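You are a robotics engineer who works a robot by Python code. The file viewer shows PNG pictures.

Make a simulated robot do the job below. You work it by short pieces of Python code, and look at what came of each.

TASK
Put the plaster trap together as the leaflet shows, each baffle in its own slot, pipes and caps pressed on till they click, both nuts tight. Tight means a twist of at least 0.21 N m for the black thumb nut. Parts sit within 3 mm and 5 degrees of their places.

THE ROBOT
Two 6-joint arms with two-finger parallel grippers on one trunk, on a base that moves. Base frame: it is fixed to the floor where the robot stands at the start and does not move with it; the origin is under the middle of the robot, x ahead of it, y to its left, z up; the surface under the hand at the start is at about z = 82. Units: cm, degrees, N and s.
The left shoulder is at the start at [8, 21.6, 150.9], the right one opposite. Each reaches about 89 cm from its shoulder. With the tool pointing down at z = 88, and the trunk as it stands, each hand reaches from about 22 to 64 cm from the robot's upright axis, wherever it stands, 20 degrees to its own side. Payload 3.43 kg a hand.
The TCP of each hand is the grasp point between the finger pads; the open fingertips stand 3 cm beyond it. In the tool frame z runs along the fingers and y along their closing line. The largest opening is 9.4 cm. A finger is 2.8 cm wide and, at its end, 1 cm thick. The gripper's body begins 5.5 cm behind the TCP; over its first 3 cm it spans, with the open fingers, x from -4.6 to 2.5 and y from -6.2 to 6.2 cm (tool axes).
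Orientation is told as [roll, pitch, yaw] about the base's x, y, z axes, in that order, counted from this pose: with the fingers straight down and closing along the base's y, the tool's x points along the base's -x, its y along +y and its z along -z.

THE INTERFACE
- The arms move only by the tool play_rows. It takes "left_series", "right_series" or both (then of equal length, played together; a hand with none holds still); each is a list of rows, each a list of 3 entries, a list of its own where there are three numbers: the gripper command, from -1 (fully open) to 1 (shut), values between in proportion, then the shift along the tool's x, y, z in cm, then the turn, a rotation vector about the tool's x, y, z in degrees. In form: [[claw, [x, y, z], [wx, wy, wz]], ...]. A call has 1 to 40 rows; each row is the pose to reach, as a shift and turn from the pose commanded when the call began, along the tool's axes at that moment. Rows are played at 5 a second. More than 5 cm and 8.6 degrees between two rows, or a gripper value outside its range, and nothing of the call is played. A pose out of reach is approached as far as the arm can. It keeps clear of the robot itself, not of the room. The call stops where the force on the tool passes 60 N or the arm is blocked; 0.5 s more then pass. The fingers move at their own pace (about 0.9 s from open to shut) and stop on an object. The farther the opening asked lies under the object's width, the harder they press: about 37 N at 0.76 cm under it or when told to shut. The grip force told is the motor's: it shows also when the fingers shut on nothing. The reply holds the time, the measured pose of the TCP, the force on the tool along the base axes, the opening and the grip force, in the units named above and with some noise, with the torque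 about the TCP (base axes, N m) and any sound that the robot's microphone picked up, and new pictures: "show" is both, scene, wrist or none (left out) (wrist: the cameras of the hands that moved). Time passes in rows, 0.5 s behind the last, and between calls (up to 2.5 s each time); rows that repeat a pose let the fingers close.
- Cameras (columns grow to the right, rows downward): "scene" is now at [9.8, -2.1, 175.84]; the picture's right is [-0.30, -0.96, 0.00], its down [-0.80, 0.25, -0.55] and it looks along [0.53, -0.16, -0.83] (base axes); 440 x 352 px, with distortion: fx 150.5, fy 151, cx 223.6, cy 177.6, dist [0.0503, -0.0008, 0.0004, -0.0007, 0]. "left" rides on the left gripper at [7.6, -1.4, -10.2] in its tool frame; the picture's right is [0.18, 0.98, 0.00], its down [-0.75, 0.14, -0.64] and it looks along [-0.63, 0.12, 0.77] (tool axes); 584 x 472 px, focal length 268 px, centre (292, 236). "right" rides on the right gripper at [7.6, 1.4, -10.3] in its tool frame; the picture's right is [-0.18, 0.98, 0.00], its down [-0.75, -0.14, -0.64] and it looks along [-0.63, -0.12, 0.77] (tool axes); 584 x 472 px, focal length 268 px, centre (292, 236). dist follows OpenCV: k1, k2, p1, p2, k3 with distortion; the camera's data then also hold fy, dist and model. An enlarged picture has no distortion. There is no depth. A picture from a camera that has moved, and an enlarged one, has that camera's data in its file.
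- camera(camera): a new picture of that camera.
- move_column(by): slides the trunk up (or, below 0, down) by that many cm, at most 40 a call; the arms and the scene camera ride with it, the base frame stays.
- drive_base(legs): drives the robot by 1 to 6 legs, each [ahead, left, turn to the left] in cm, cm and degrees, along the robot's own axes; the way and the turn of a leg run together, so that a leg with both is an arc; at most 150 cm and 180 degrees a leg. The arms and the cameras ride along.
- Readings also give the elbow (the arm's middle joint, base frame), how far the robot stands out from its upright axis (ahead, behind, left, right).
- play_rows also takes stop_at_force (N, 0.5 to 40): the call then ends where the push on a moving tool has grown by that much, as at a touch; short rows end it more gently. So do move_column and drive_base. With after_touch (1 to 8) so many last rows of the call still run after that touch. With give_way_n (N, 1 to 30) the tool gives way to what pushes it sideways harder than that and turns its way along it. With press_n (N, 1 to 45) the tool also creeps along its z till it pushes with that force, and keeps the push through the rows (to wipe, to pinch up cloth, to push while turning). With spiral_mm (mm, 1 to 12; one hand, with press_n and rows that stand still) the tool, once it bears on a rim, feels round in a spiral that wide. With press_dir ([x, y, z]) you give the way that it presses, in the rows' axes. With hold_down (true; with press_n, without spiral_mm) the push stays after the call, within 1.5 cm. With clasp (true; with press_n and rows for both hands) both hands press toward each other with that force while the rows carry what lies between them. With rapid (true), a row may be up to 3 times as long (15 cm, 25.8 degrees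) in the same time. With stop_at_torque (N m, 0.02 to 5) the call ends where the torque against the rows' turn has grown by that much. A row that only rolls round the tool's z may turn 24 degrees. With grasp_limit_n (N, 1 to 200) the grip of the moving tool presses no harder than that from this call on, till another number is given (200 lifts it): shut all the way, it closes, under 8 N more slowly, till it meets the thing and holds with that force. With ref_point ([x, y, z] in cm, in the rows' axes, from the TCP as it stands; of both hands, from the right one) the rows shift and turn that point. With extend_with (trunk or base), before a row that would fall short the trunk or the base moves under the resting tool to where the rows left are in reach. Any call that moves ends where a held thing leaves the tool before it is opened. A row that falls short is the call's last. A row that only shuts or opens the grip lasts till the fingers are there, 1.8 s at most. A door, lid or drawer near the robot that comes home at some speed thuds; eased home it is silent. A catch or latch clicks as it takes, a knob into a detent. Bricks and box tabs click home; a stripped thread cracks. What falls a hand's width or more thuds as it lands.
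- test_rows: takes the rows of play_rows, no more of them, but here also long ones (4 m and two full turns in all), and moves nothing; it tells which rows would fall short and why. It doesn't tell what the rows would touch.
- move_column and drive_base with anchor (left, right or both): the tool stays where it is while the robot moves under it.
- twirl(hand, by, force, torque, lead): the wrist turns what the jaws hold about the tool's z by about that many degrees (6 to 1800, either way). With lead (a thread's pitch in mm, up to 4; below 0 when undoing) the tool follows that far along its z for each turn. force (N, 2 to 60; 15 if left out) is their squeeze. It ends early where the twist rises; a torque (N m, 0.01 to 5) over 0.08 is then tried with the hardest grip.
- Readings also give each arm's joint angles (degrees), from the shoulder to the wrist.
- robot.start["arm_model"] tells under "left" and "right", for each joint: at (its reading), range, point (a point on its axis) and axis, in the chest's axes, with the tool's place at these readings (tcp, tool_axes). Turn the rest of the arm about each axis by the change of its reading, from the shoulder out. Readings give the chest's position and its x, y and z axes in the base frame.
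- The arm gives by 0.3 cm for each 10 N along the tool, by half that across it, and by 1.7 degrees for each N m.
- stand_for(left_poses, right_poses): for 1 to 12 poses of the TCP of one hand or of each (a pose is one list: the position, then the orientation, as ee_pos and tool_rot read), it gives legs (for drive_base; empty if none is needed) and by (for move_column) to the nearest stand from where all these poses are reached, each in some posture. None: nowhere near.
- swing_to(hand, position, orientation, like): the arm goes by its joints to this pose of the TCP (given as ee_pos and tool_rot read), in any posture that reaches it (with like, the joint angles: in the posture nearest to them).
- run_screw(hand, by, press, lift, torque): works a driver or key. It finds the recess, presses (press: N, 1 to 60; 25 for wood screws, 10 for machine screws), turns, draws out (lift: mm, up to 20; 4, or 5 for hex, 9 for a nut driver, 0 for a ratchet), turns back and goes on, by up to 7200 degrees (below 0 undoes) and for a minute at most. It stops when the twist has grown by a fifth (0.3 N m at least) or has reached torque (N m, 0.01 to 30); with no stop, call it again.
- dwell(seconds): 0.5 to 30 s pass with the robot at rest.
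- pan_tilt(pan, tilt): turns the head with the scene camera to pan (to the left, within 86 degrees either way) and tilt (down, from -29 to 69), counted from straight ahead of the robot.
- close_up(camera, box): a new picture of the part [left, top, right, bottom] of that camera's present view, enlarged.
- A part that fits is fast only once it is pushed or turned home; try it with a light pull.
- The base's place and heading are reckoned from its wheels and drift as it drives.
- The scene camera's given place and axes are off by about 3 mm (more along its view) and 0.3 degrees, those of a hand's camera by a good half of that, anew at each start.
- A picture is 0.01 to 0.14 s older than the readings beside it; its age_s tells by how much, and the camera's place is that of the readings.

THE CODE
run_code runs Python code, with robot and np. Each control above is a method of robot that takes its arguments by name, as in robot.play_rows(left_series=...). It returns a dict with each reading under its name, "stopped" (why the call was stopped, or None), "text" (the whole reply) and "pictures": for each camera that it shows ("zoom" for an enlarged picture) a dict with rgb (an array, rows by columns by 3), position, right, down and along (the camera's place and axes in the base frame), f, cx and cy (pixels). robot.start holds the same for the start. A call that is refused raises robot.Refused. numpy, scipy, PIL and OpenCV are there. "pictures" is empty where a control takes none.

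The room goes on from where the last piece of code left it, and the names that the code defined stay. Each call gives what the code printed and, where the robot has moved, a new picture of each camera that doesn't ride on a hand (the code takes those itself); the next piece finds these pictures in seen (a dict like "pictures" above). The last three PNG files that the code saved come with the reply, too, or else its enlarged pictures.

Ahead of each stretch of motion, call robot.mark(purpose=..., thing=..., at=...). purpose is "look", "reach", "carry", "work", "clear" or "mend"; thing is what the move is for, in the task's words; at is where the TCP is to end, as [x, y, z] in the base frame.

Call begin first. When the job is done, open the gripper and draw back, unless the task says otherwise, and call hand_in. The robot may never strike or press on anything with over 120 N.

Request:
begin()

```text
The code runs in /workdir/runs/start0.
clock: 0.0
left_ee_pos: [63.36, 7.53, 115.57]
left_tool_rot: [0.1, -0.1, 0.0]
left_ft_force: [-0.1, -0.3, -0.1]
left_wrist_torque: [-0.03, 0.0, 0.01]
left_gripper_width: 9.4
left_gripper_force: 0.0
left_joint angles: [-14.2, 41.3, 0.0, 73.7, 0.0, -115.0, 14.2]
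left_elbow: [33.74, 14.85, 126.29]
right_ee_pos: [48.75, -41.27, 100.03]
right_tool_rot: [-0.1, 0.0, 0.0]
right_ft_force: [0.6, 0.9, 0.0]
right_wrist_torque: [-0.01, -0.01, 0.02]
right_gripper_width: 9.42
right_gripper_force: 0.1
right_joint angles: [25.9, 15.7, 0.0, 87.2, 0.0, -103.0, -25.9]
right_elbow: [19.87, -27.25, 117.12]
trunk travel left (down, up): [-84.0, 0.0]
robot x, y, heading: [-0.01, -0.42, -0.0]
stands out: [68.2, 33.2, 30.4, 47.5]
chest position: [-0.05, 0.04, 150.84]
chest axes: [[1.0, 0.0, -0.0003], [0.0, 1.0, 0.0001], [0.0003, -0.0001, 1.0]]
head pan, tilt: [-17.2, 56.4]
at 0 s; pictures: scene
```

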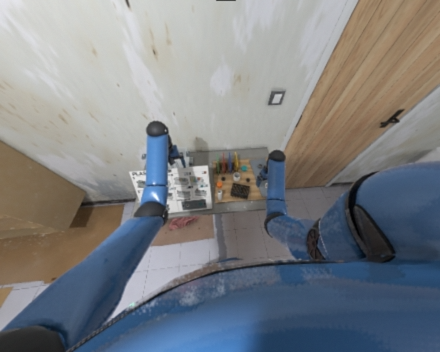

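```python
from PIL import Image
import cv2, json
def save(p,name):
    Image.fromarray(np.asarray(p['rgb']).astype(np.uint8)).save(name)
z=robot.close_up(camera='scene',box=[125,125,285,235])
print(z['text']); print({k:v for k,v in z['pictures']['zoom'].items() if k!='rgb'}, z['pictures']['zoom']['rgb'].shape)
save(z['pictures']['zoom'],'a.png')
l=robot.camera(camera='left'); r=robot.camera(camera='right')
save(l['pictures']['left'],'l.png'); save(r['pictures']['right'],'r.png')
print(robot.start.keys())
print(robot.start['arm_model'])
print({k:v for k,v in l['pictures']['left'].items() if k!='rgb'})
```

```text
2.79 times; it has an f, cx and cy of its own
{'position': array([  9.8 ,  -2.1 , 175.84]), 'right': array([-0.2963, -0.9551,  0.    ]), 'down': array([-0.7953,  0.2467, -0.5537]), 'along': array([ 0.5289, -0.1641, -0.8327]), 'f': 420.4, 'cx': 269.6, 'cy': 168.8, 'age_s': 0.013} (351, 440, 3)
dict_keys(['stopped', 'text', 'clock', 'left_ee_pos', 'left_tool_rot', 'left_ft_force', 'left_wrist_torque', 'left_gripper_width', 'left_gripper_force', 'left_joint angles', 'left_elbow', 'right_ee_pos', 'right_tool_rot', 'right_ft_force', 'right_wrist_torque', 'right_gripper_width', 'right_gripper_force', 'right_joint angles', 'right_elbow', 'trunk travel left (down, up)', 'robot x, y, heading', 'stands out', 'chest position', 'chest axes', 'head pan, tilt', 'pictures', 'arm_model'])
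{'left': {'at': [-14.18, 41.34, 0.0, 73.65, 0.02, -114.98, 14.2], 'range': [[-107.0, 107.0], [-66.0, 124.0], [0.0, 0.0], [2.0, 147.0], [-164.0, 164.0], [-115.0, 115.0], [-172.0, 172.0]], 'point': [[7.96, 21.57, 10.21], [7.96, 21.57, 0.02], [14.92, 19.81, -8.14], [33.87, 15.03, -24.74], [44.32, 12.39, -23.8], [63.29, 7.6, -14.67], [63.29, 7.59, -21.67]], 'axis': [[-0.0003, 0.0001, 1.0], [-0.2449, -0.9695, 0.0], [0.0, 0.0, 0.0], [-0.2449, -0.9695, 0.0], [-0.8786, 0.2219, -0.4228], [-0.245, -0.9695, 0.0002], [-0.0004, 0.0004, 1.0]], 'slides': [False, False, False, False, False, False, False], 'tcp': [63.3, 7.59, -35.17], 'tool_axes': [[-1.0, -0.0003, -0.0004], [-0.0003, 1.0, -0.0004], [0.0004, -0.0004, -1.0]]}, 'right': {'at': [25.91, 15.72, 0.0, 87.25, 0.0, -102.97, -25.91], 'range': [[-107.0, 107.0], [-66.0, 124.0], [0.0, 0.0], [2.0, 147.0], [-164.0, 164.0], [-115.0, 115.0], [-172.0, 172.0]], 'point': [[7.96, -21.55, 10.21], [7.96, -21.55, 0.02], [10.61, -22.84, -10.44], [20.01, -27.4, -33.86], [29.66, -32.09, -35.18], [48.59, -41.29, -30.32], [48.59, -41.29, -37.32]], 'axis': [[0.0003, -0.0001, -1.0], [-0.4369, -0.8995, -0.0001], [0.0, 0.0, 0.0], [-0.4369, -0.8995, -0.0001], [0.8765, -0.4258, 0.2248], [-0.4369, -0.8995, 0.0], [0.0002, -0.0001, -1.0]], 'slides': [False, False, False, False, False, False, False], 'tcp': [48.59, -41.29, -50.82], 'tool_axes': [[-1.0, 0.0, -0.0002], [0.0, 1.0, -0.0001], [0.0002, -0.0001, -1.0]]}}
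{'position': array([ 55.64,   6.07, 125.91]), 'right': array([-0.1835,  0.983 , -0.0015]), 'down': array([0.7545, 0.1418, 0.6408]), 'along': array([ 0.6301,  0.1165, -0.7677]), 'f': 267.5, 'cx': 292.0, 'cy': 236.0, 'age_s': 0.027}
at 0 s; pictures: a.png, l.png, r.png
```

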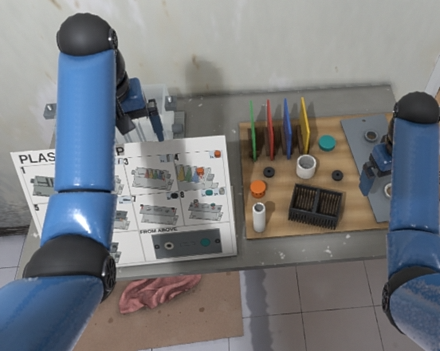

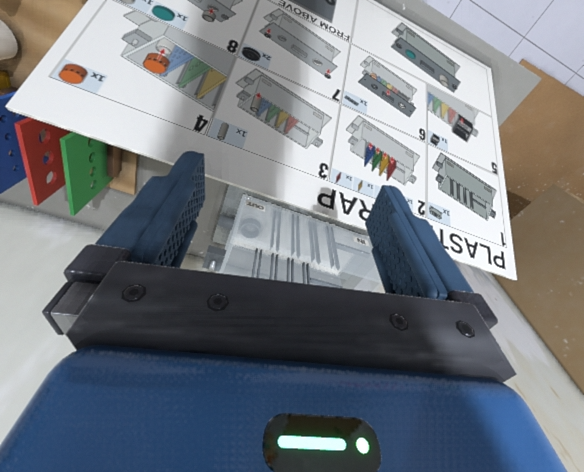

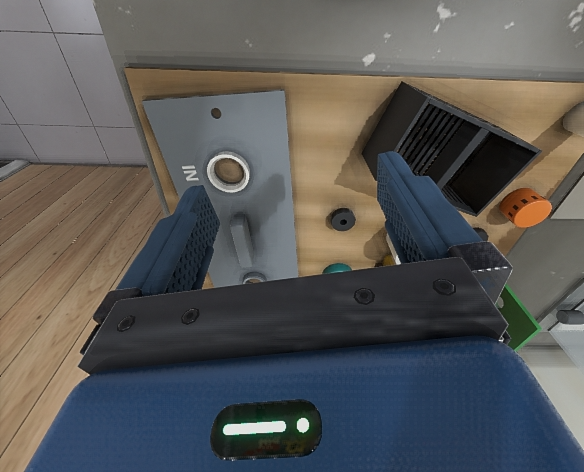

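```python
def zoom(cam,box,name=None,rot=False,scale=1):
    z=robot.close_up(camera=cam,box=list(box))['pictures']['zoom']
    im=Image.fromarray(np.asarray(z['rgb']).astype(np.uint8))
    if rot: im=im.rotate(180)
    if scale!=1: im=im.resize((int(im.width*scale),int(im.height*scale)),Image.LANCZOS)
    if name: im.save(name)
    return z
zoom('left',[400,100,520,240],'a.png',True,1.8)
zoom('left',[320,90,440,210],'b.png',True,1.8)
zoom('left',[210,50,350,180],'c.png',True,1.8);
```

```text
at 0 s; pictures: a.png, b.png, c.png
```

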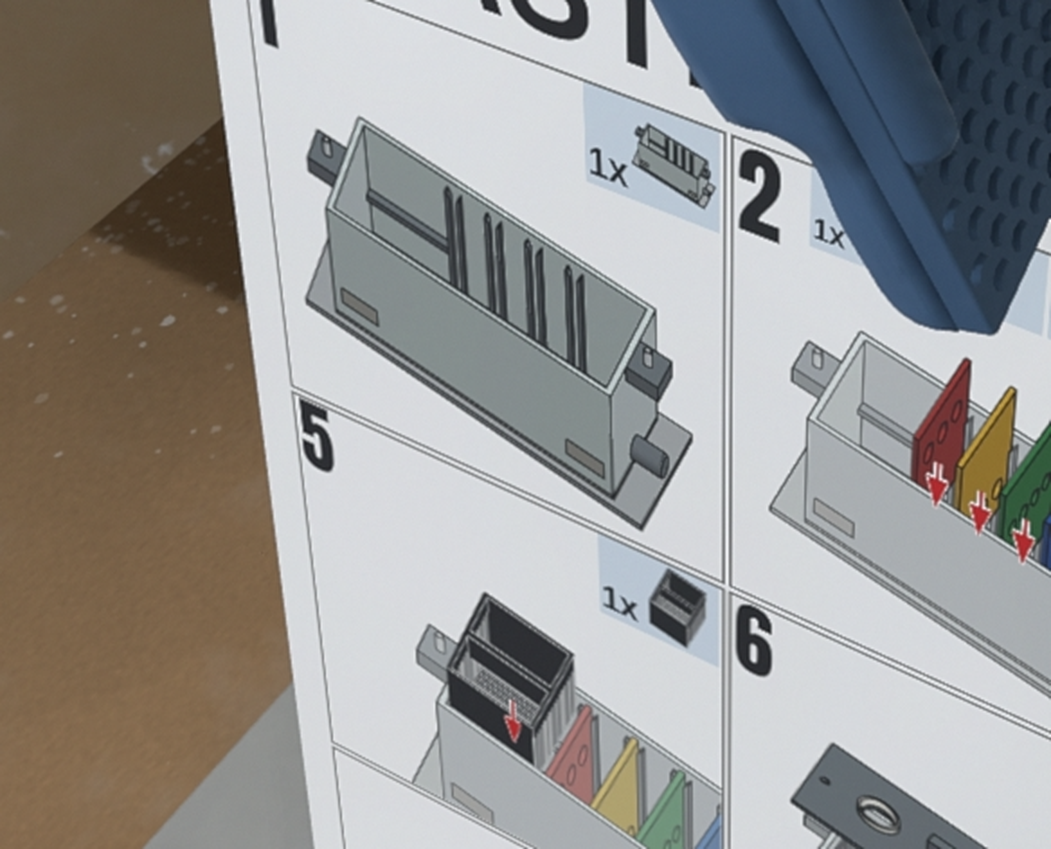

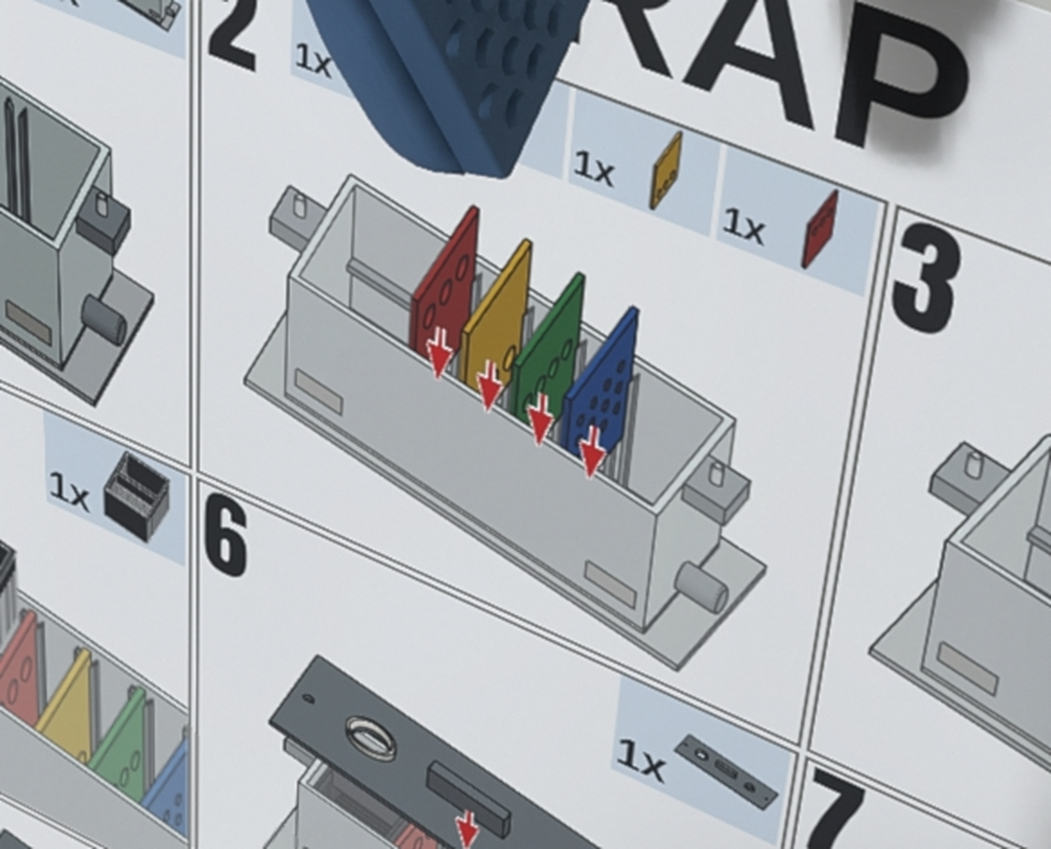

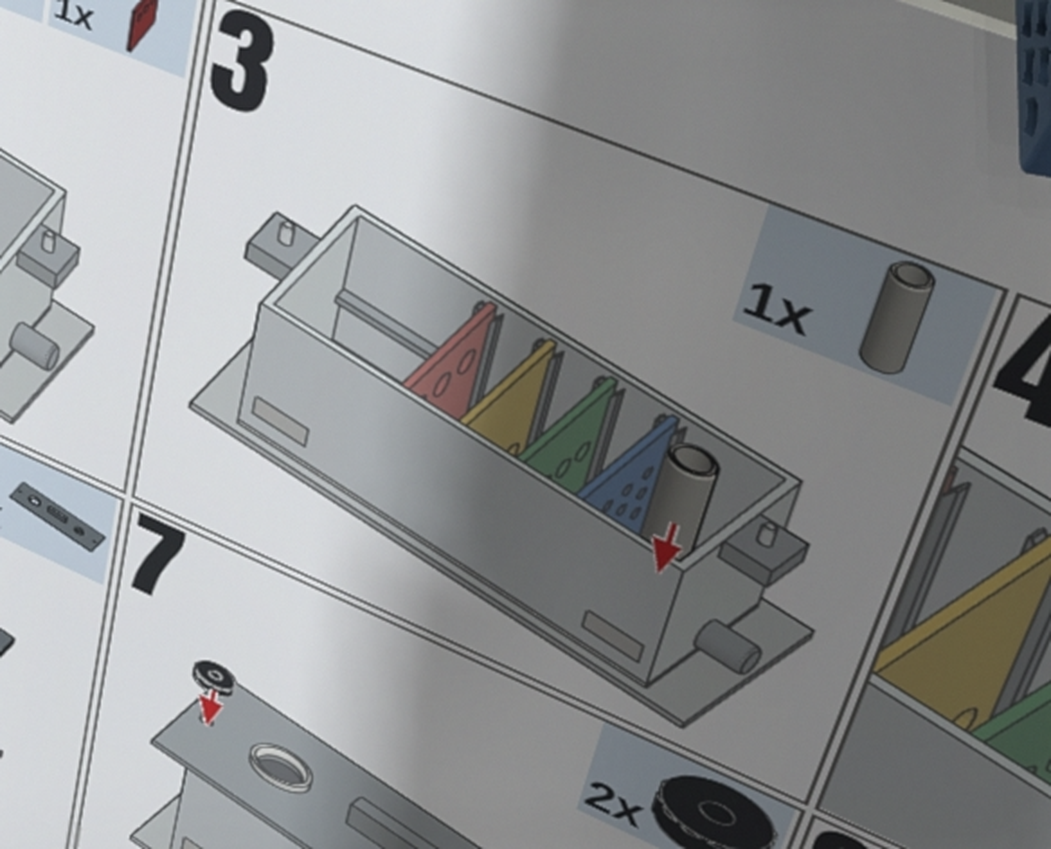

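```python
zoom('left',[40,0,230,150],'a.png',True,1.8)
zoom('left',[380,0,510,150],'b.png',True,1.8)
zoom('left',[230,0,430,130],'c.png',True,1.8);
```

```text
at 0 s; pictures: a.png, b.png, c.png
```

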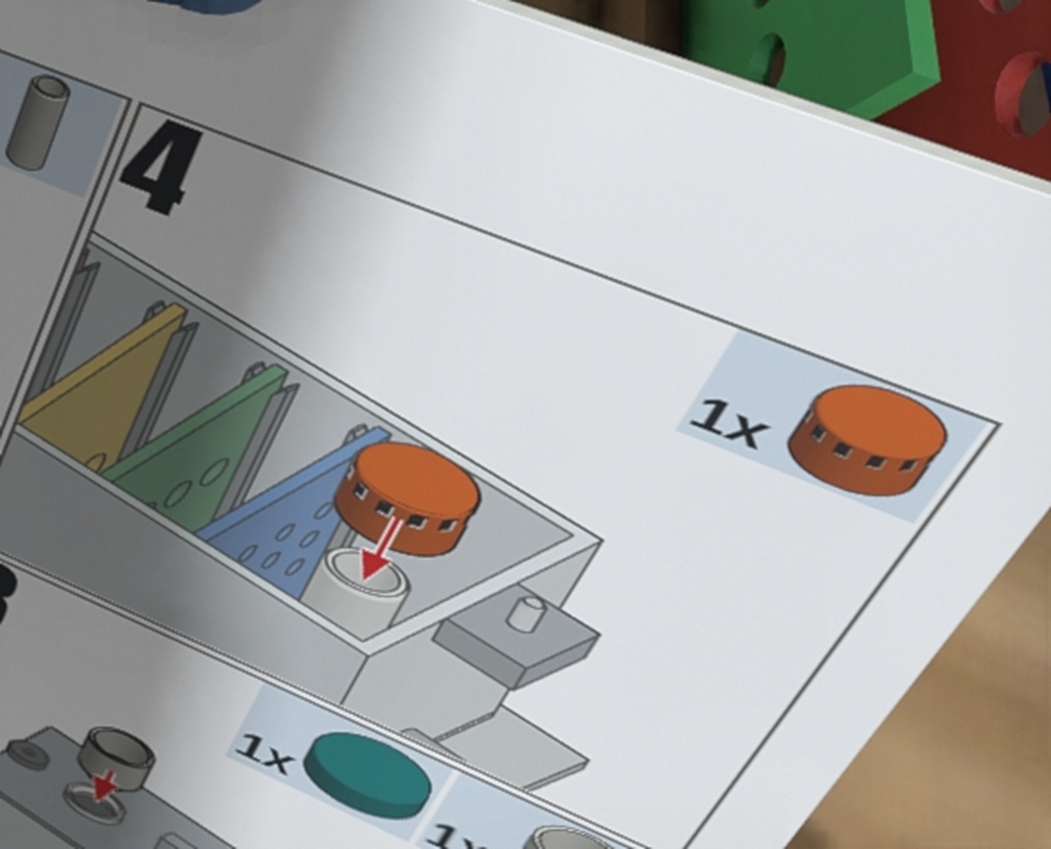

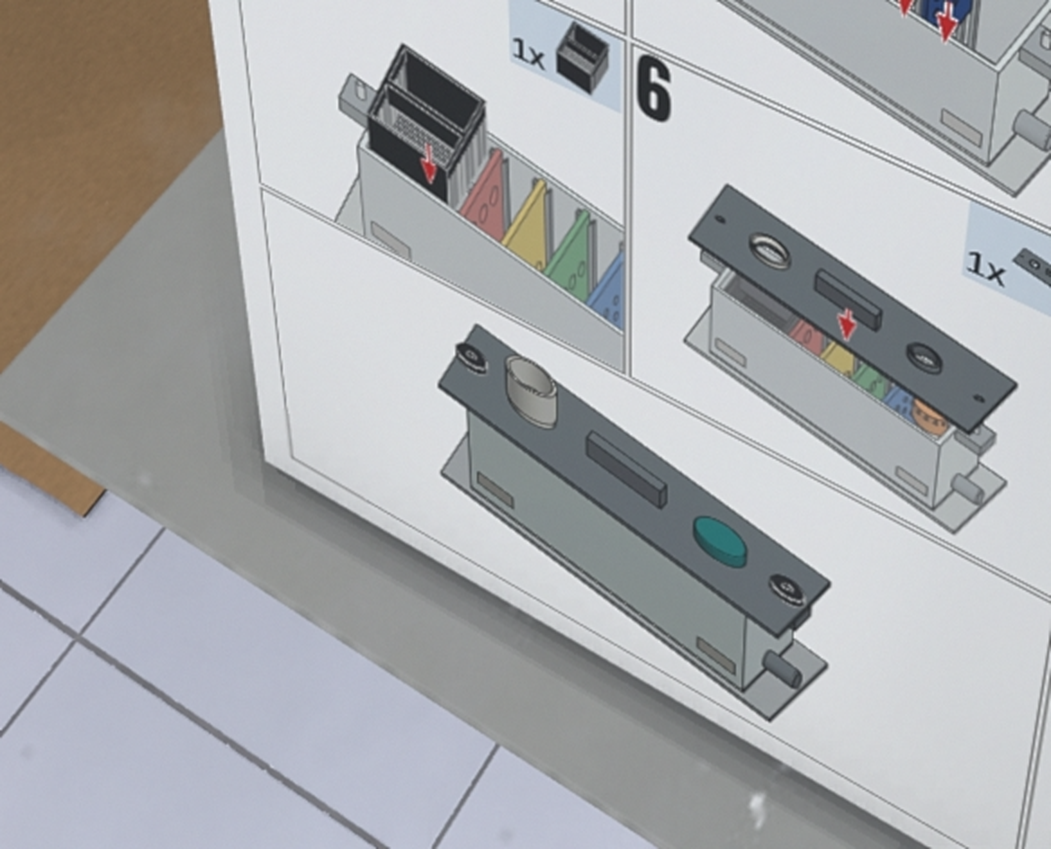

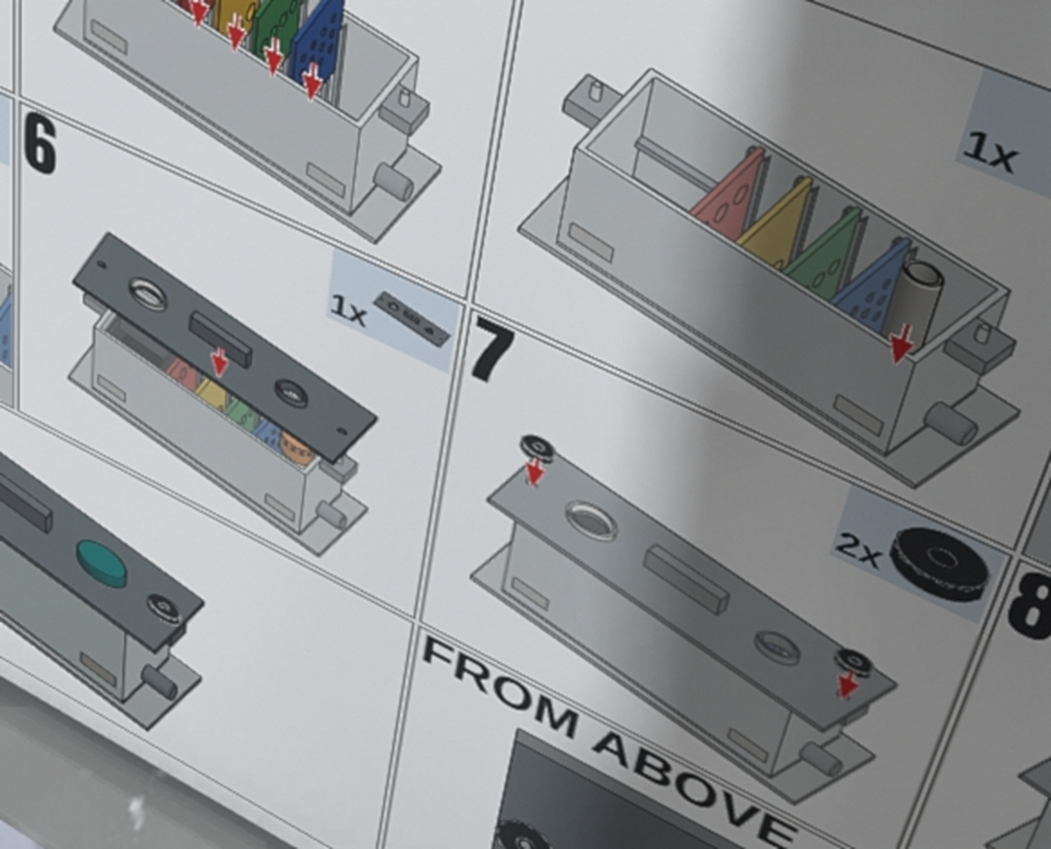

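```python
zoom('scene',[172,168,212,222],'a.png',False,2.4)
zoom('scene',[208,145,262,205],'b.png',False,2.4)
zoom('left',[180,170,400,310],'c.png',True,1.8);
```

```text
at 0 s; pictures: a.png, b.png, c.png
```

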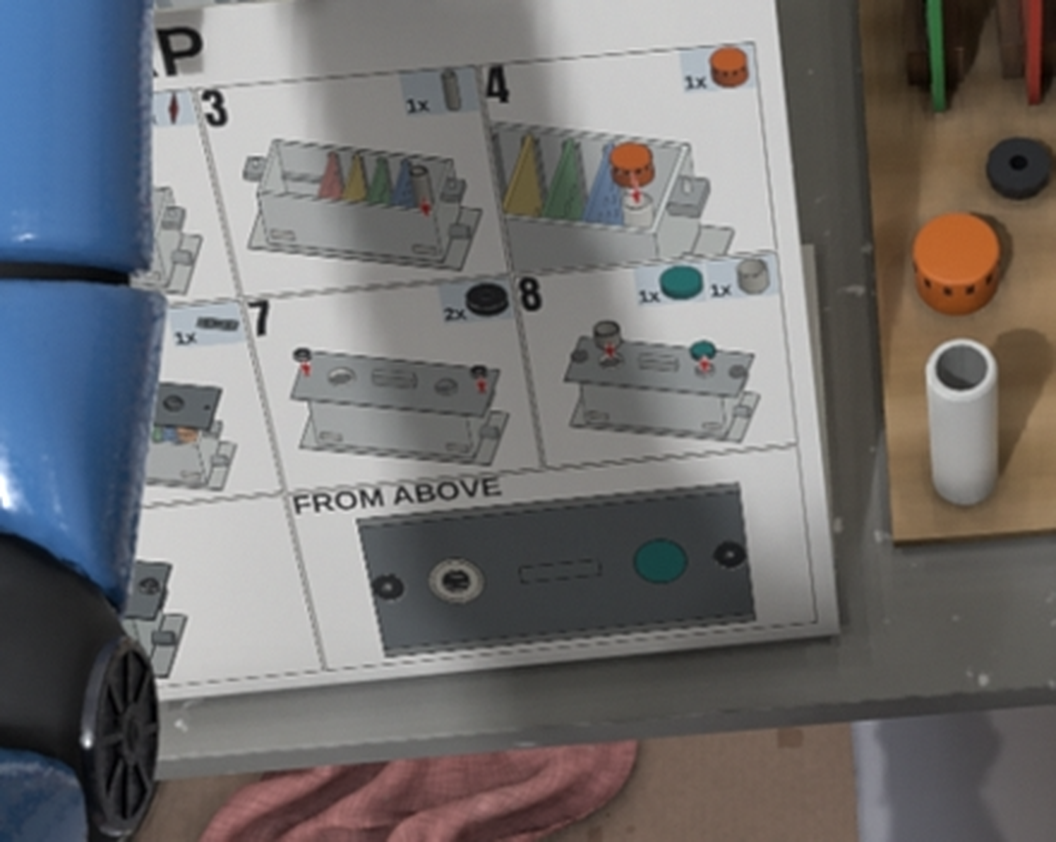

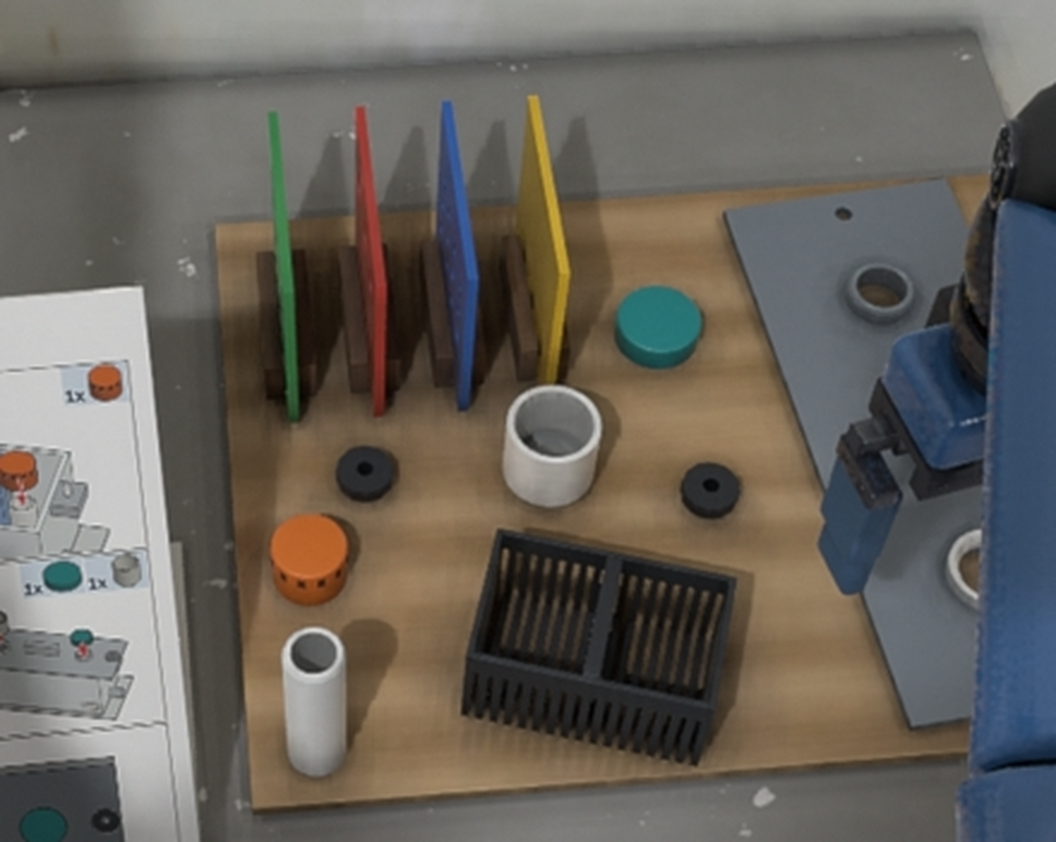

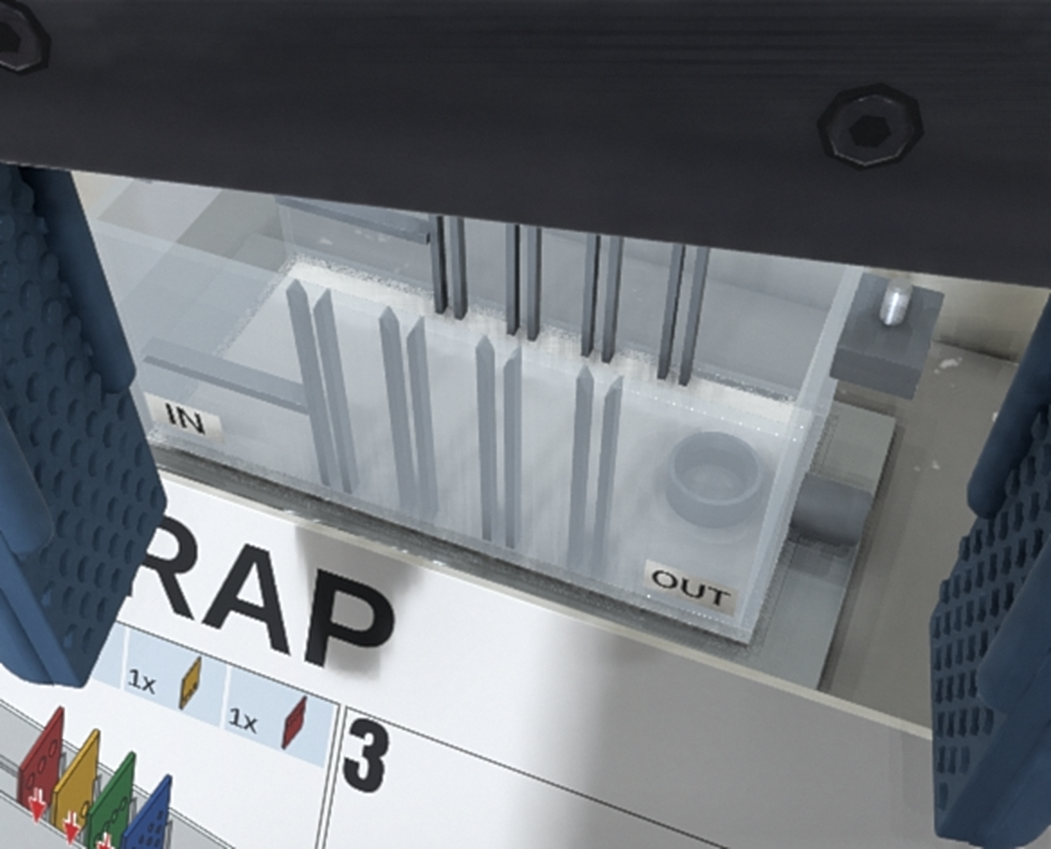

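```python
from scipy.spatial.transform import Rotation as Rot
from scipy.optimize import least_squares
from PIL import ImageDraw
np.set_printoptions(precision=2,suppress=True,linewidth=150)
class View:
    def __init__(s,p,scale=1,rot=False):
        im=Image.fromarray(np.asarray(p['rgb']).astype(np.uint8))
        s.pos=np.array(p['position'],float); s.r=np.array(p['right'],float); s.d=np.array(p['down'],float); s.a=np.array(p['along'],float)
        W,H=int(round(im.width*scale)),int(round(im.height*scale))
        s.f=p['f']*scale; s.cx=p['cx']*W/im.width; s.cy=p['cy']*H/im.height
        if scale!=1: im=im.resize((W,H),Image.LANCZOS)
        if rot:
            im=im.rotate(180); s.r=-s.r; s.d=-s.d; s.cx=W-s.cx; s.cy=H-s.cy
        s.im=im
    def ray(s,u,v):
        d=s.a+s.r*(u-s.cx)/s.f+s.d*(v-s.cy)/s.f
        return d/np.linalg.norm(d)
    def atz(s,u,v,z):
        d=s.ray(u,v); return s.pos+d*(z-s.pos[2])/d[2]
    def plane(s,u,v,p0,n):
        d=s.ray(u,v); return s.pos+d*np.dot(np.array(p0)-s.pos,n)/np.dot(d,n)
    def proj(s,P):
        q=np.asarray(P,float)-s.pos
        w=q@s.a
        return np.stack([s.cx+s.f*(q@s.r)/w, s.cy+s.f*(q@s.d)/w],-1)
    def show(s,name,lines=(),pts=(),gain=None):
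        im=s.im.copy()
        if gain is not None:
            a=np.asarray(im).astype(float); lo,hi=gain; im=Image.fromarray(np.clip((a-lo)/(hi-lo)*255,0,255).astype(np.uint8))
        dr=ImageDraw.Draw(im)
        for L in lines:
            uv=s.proj(np.array(L)); dr.line([tuple(x) for x in uv],fill=(255,0,255),width=1)
        for P in pts:
            u,v=s.proj(P); dr.line([(u-6,v),(u+6,v)],fill=(255,0,0)); dr.line([(u,v-6),(u,v+6)],fill=(255,0,0))
        im.save(name)
V={}
def zv(key,cam,box,name=None,scale=None,rot=None):
    p=robot.close_up(camera=cam,box=[float(b) for b in box])['pictures']['zoom']
    if scale is None: scale=2.4 if cam=='scene' else 1.8
    if rot is None: rot=(cam!='scene')
    V[key]=View(p,scale,rot)
    if name: V[key].show(name)
    return V[key]
def tri(*obs):
    A=np.zeros((3,3)); b=np.zeros(3); R=[]
    for v,u,w in obs:
        v=V[v] if isinstance(v,str) else v
        d=v.ray(u,w); M=np.eye(3)-np.outer(d,d); A+=M; b+=M@v.pos; R.append((M,v.pos))
    P=np.linalg.solve(A,b)
    return P, np.array([np.linalg.norm(M@(P-p)) for M,p in R])
zv('s_tank','scene',[135,138,205,194],'a.png')
zv('s_parts','scene',[208,145,262,205])
zv('s_lid','scene',[238,150,298,208],'b.png')
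zv('l_tank','left',[180,170,400,310])
zv('l_baf','left',[0,80,170,230],'c.png')
zv('s_leaf','scene',[172,168,212,222]);
```

```text
at 0 s; pictures: a.png, b.png, c.png
```

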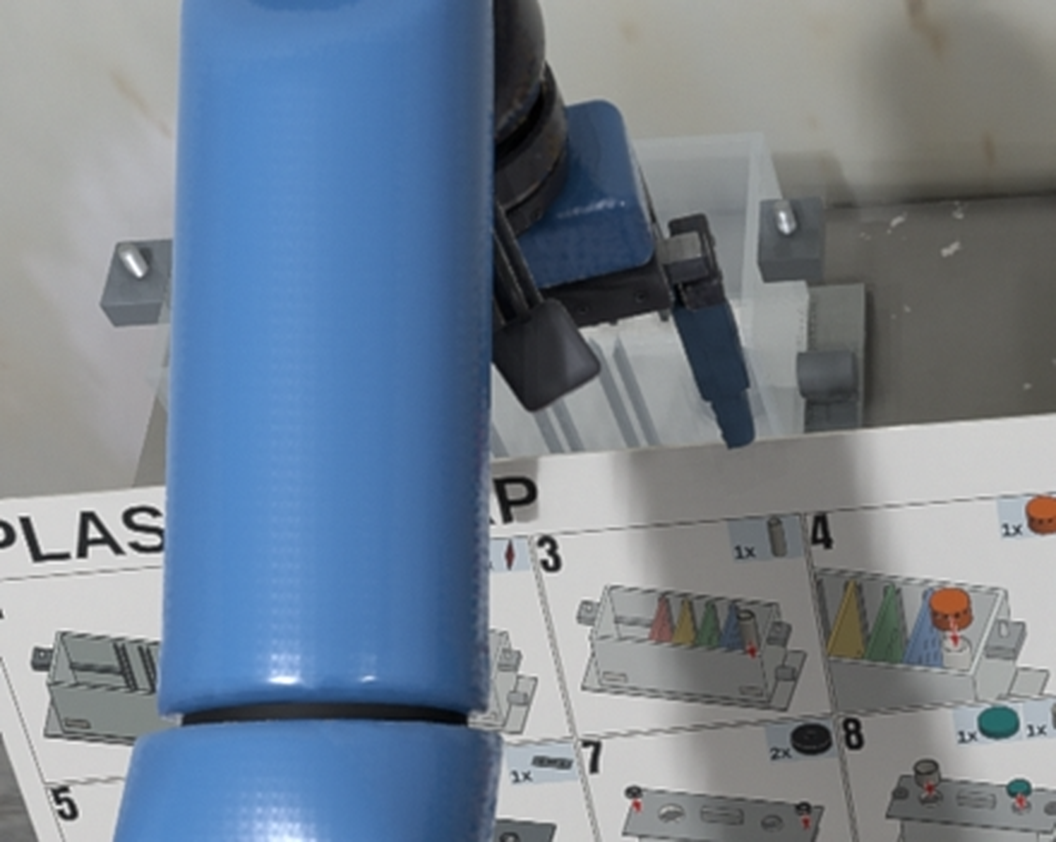

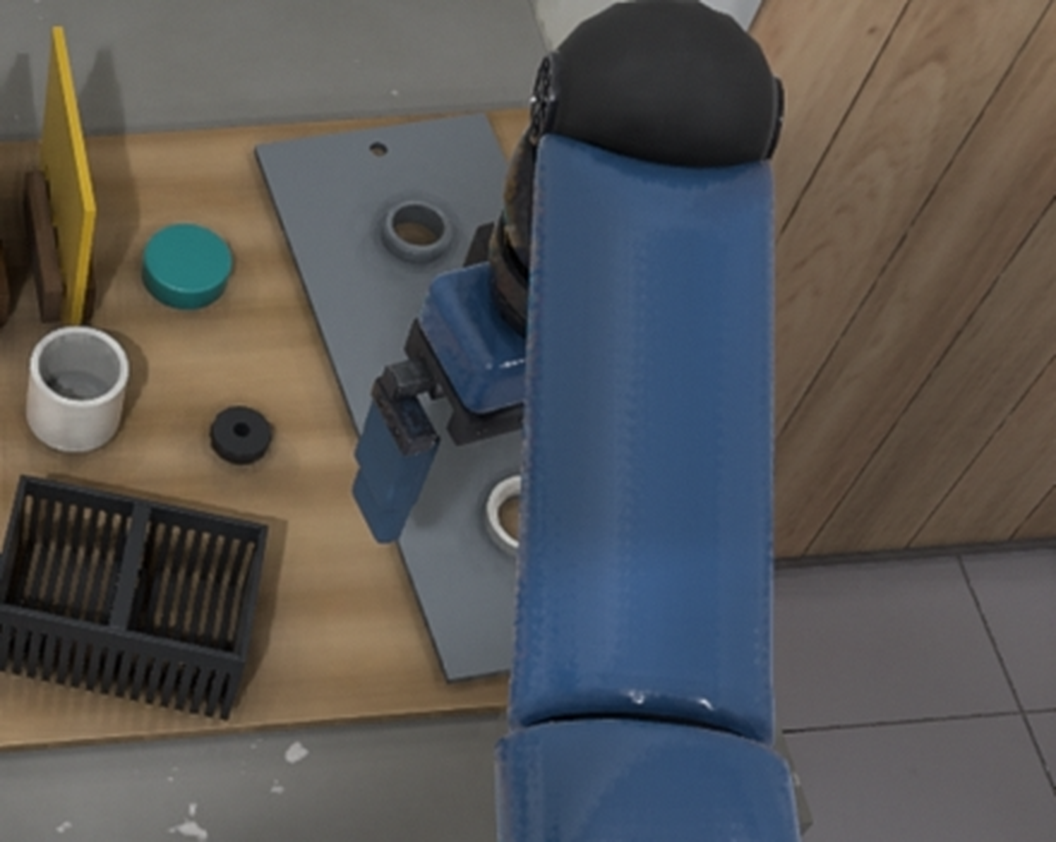

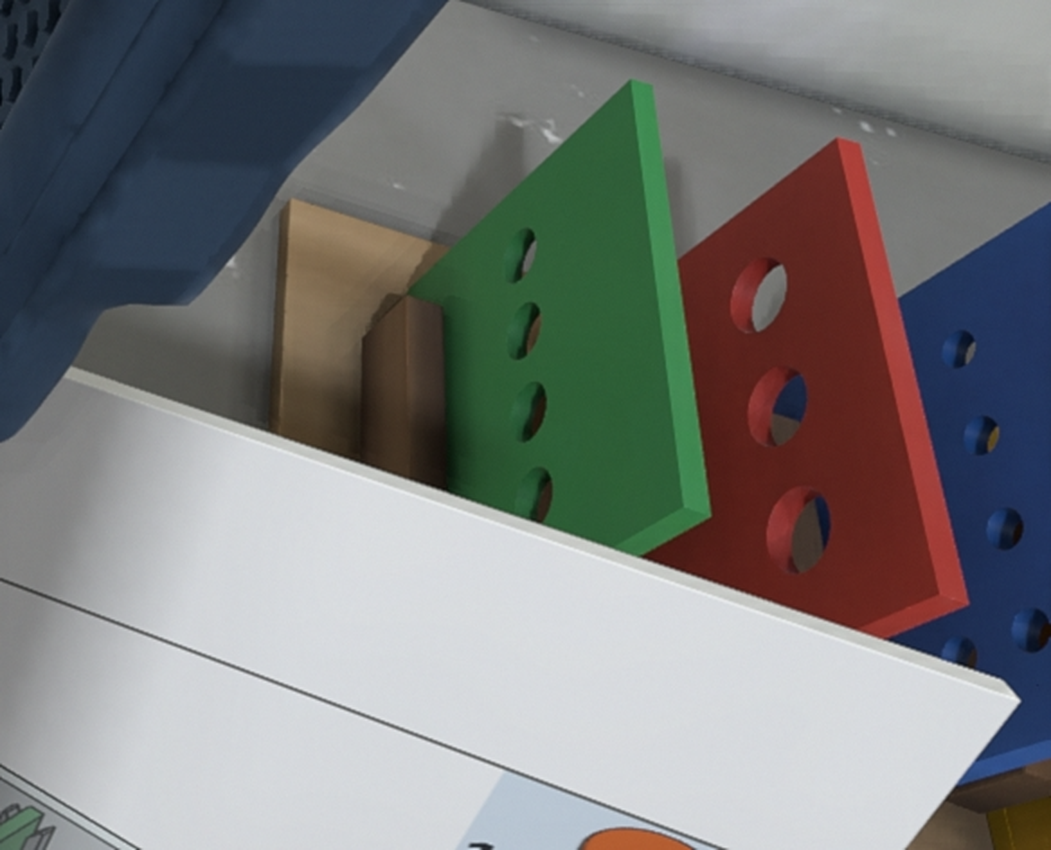

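```python
zv('r_lid','right',[110,55,380,295],'a.png')
zv('r_bas','right',[350,60,584,260],'b.png')
zv('s_all','scene',[120,120,300,240],'c.png');
```

```text
at 0 s; pictures: a.png, b.png, c.png
```

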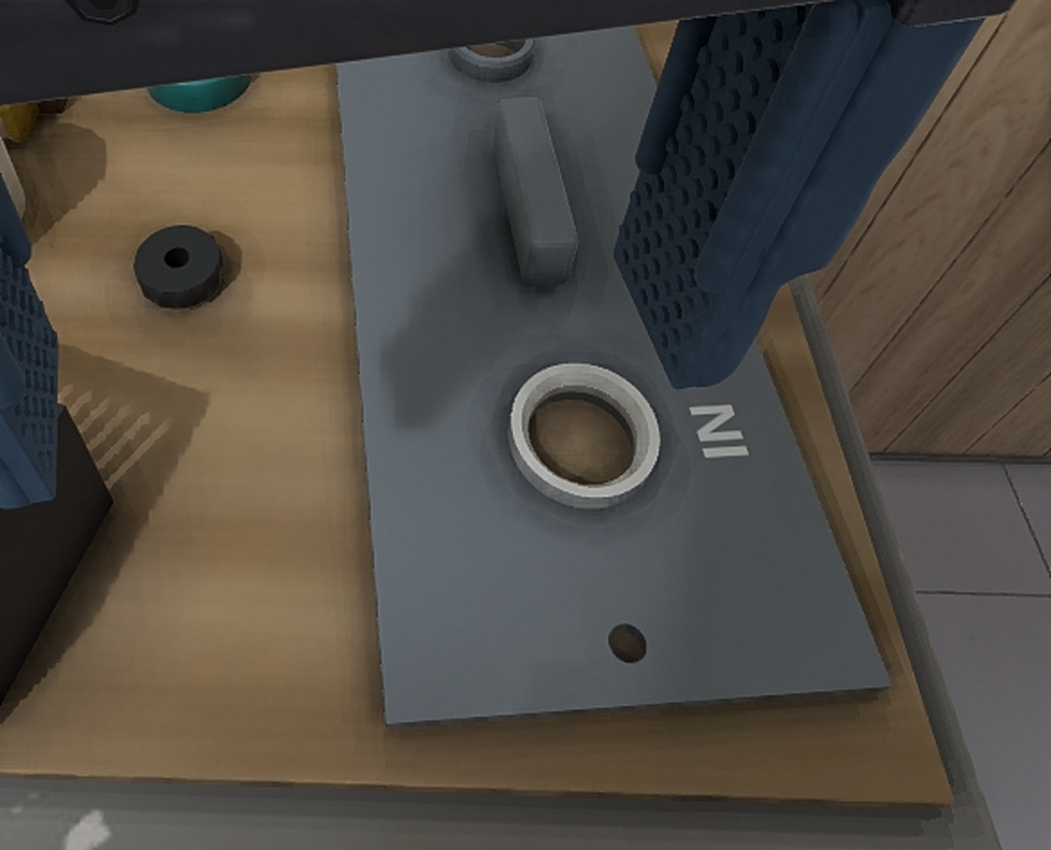

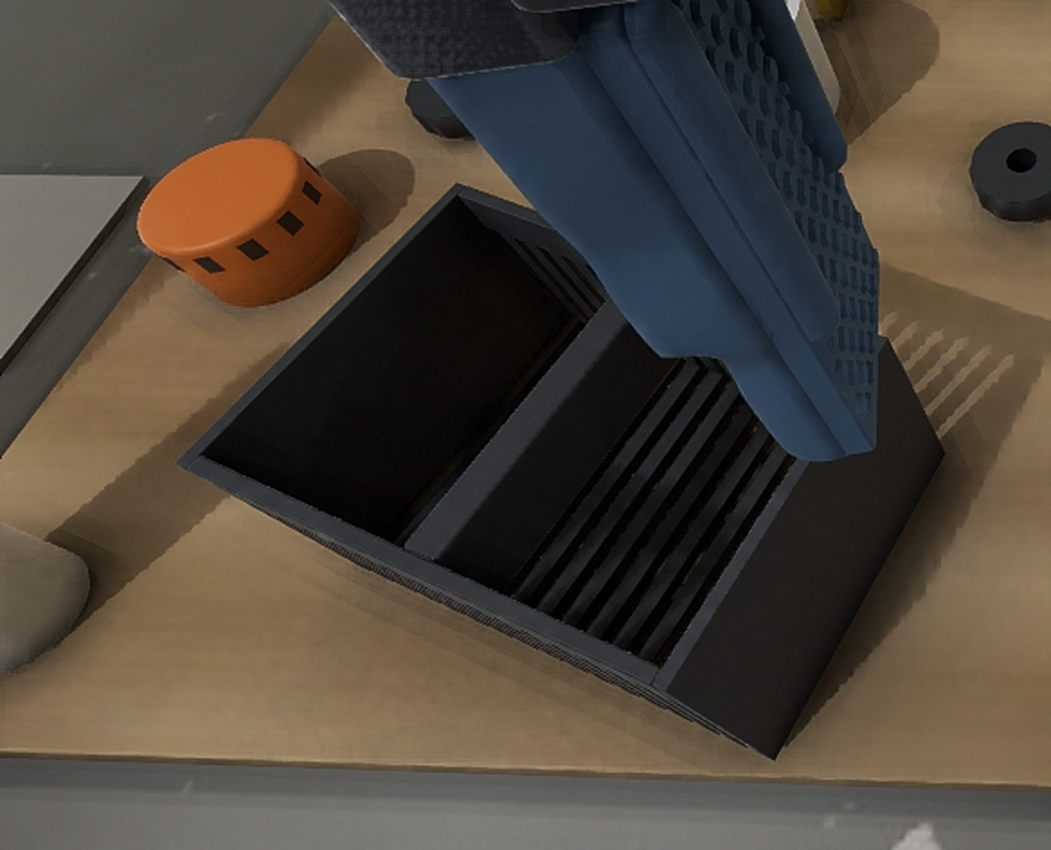

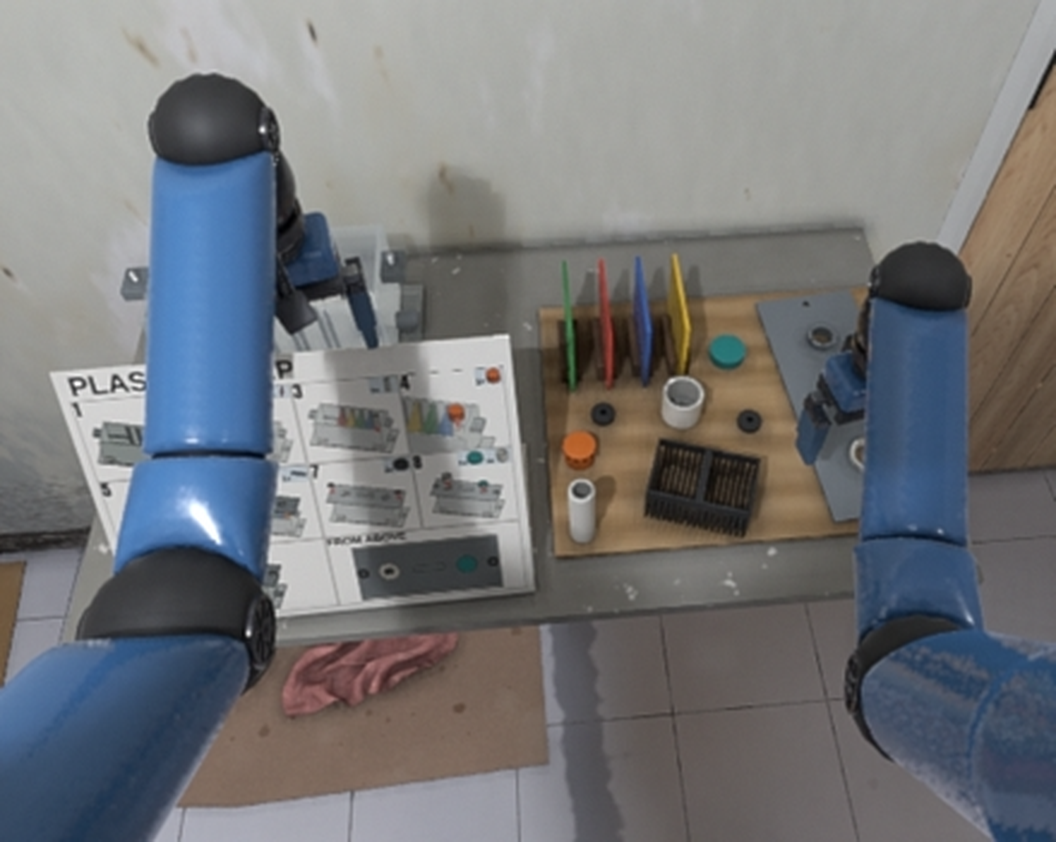

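```python
T={'nutR':[('s_parts',710,485),('r_lid',177,257)],
'lidNL':[('s_lid',448,680),('r_lid',387,722)],
'gfar':[('s_parts',273,114),('l_baf',642,82)],'gnear':[('s_parts',286,292),('l_baf',697,512)],
'rfar':[('s_parts',361,108),('l_baf',849,141)],'rnear':[('s_parts',378,287),('l_baf',955,599)],
'leafTR':[('s_all',509,335),('l_baf',1019,700)],
'studO':[('s_tank',782,205),('l_tank',899,287)],
'blockO_nearR':[('s_tank',822,257),('l_tank',921,372)],
'orange':[('s_parts',309,546),('r_bas',219,195)],
'basNL':[('s_parts',467,655),('r_bas',181,463)],'basFL':[('s_parts',499,532),('r_bas',459,184)],'basNR':[('s_parts',715,705),('r_bas',662,692)],
'basNRb':[('s_parts',699,762),('r_bas',776,758)],
'boardFL':[('s_parts',216,227),('l_baf',291,200)],
'plateFR':[('s_tank',866,285),('l_tank',897,418)]}
for k,o in T.items(): print(k,*tri(*o))
v=V['s_all']
for n,(u,w) in {'benchFR':(862,229),'benchF':(450,255),'benchN':(550,622),'benchN2':(850,597),'benchNL':(75,640),'leafBR':(535,592)}.items(): print(n,v.atz(u,w,82))
```

```text
nutR [ 62.07 -37.05  82.93] [0.22 0.22]
lidNL [ 46.55 -41.58  81.35] [0.06 0.06]
gfar [ 81.79 -19.4   96.23] [0.12 0.12]
gnear [ 70.8  -16.97  96.16] [0.21 0.21]
rfar [ 81.09 -23.84  95.97] [0.12 0.12]
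rnear [ 69.94 -21.29  96.01] [0.25 0.25]
leafTR [ 62.51  -9.11 109.48] [0.17 0.17]
studO [ 85.04   0.08 100.12] [0.18 0.18]
blockO_nearR [83.31 -0.99 98.31] [0.05 0.05]
orange [ 63.52 -15.68  84.8 ] [0.14 0.14]
basNL [ 53.64 -20.55  88.07] [0.09 0.09]
basFL [ 59.78 -24.29  88.02] [0.25 0.25]
basNR [ 47.62 -30.61  88.1 ] [0.04 0.04]
basNRb [ 47.65 -30.69  81.95] [0.04 0.04]
boardFL [ 84.45 -16.49  85.46] [0.2 0.2]
plateFR [90.67 -2.64 88.05] [0.08 0.08]
benchFR [ 87.82 -65.24  82.  ]
benchF [100.44  -7.41  82.  ]
benchN [44.46 -6.71 82.  ]
benchN2 [ 37.44 -38.94  82.  ]
benchNL [57.58 42.31 82.  ]
leafBR [48.26 -6.03 82.  ]
at 0 s; pictures: none, as the robot has not moved
```

```python
v=zv('s_floor','scene',[120,190,320,330],'a.png')
v2=zv('s_wide','scene',[0,0,440,352],'b.png')
n=np.array([0.971,-0.24,0]); t=np.array([0.24,0.971,0])
for nme,(u,w) in {'rag1':(290,715),'rag2':(455,645),'card':(548,763),'card2':(180,806)}.items():
    P=V['s_all'].atz(u,w,0); print(nme,P,P@n,P@t)
import inspect
print([m for m in dir(robot) if not m.startswith('_')])
```

```text
rag1 [71.7  41.63  0.  ] 59.63289679647687 57.63068677664767
rag2 [75.78  8.64  0.  ] 71.5101228030662 26.577944674977704
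card [48.66 -3.2   0.  ] 48.01654302469386 8.5712136985181
card2 [61.27 62.48  0.  ] 44.503685446675476 75.37013396619983
['Refused', 'start']
at 0 s; pictures: a.png, b.png
```

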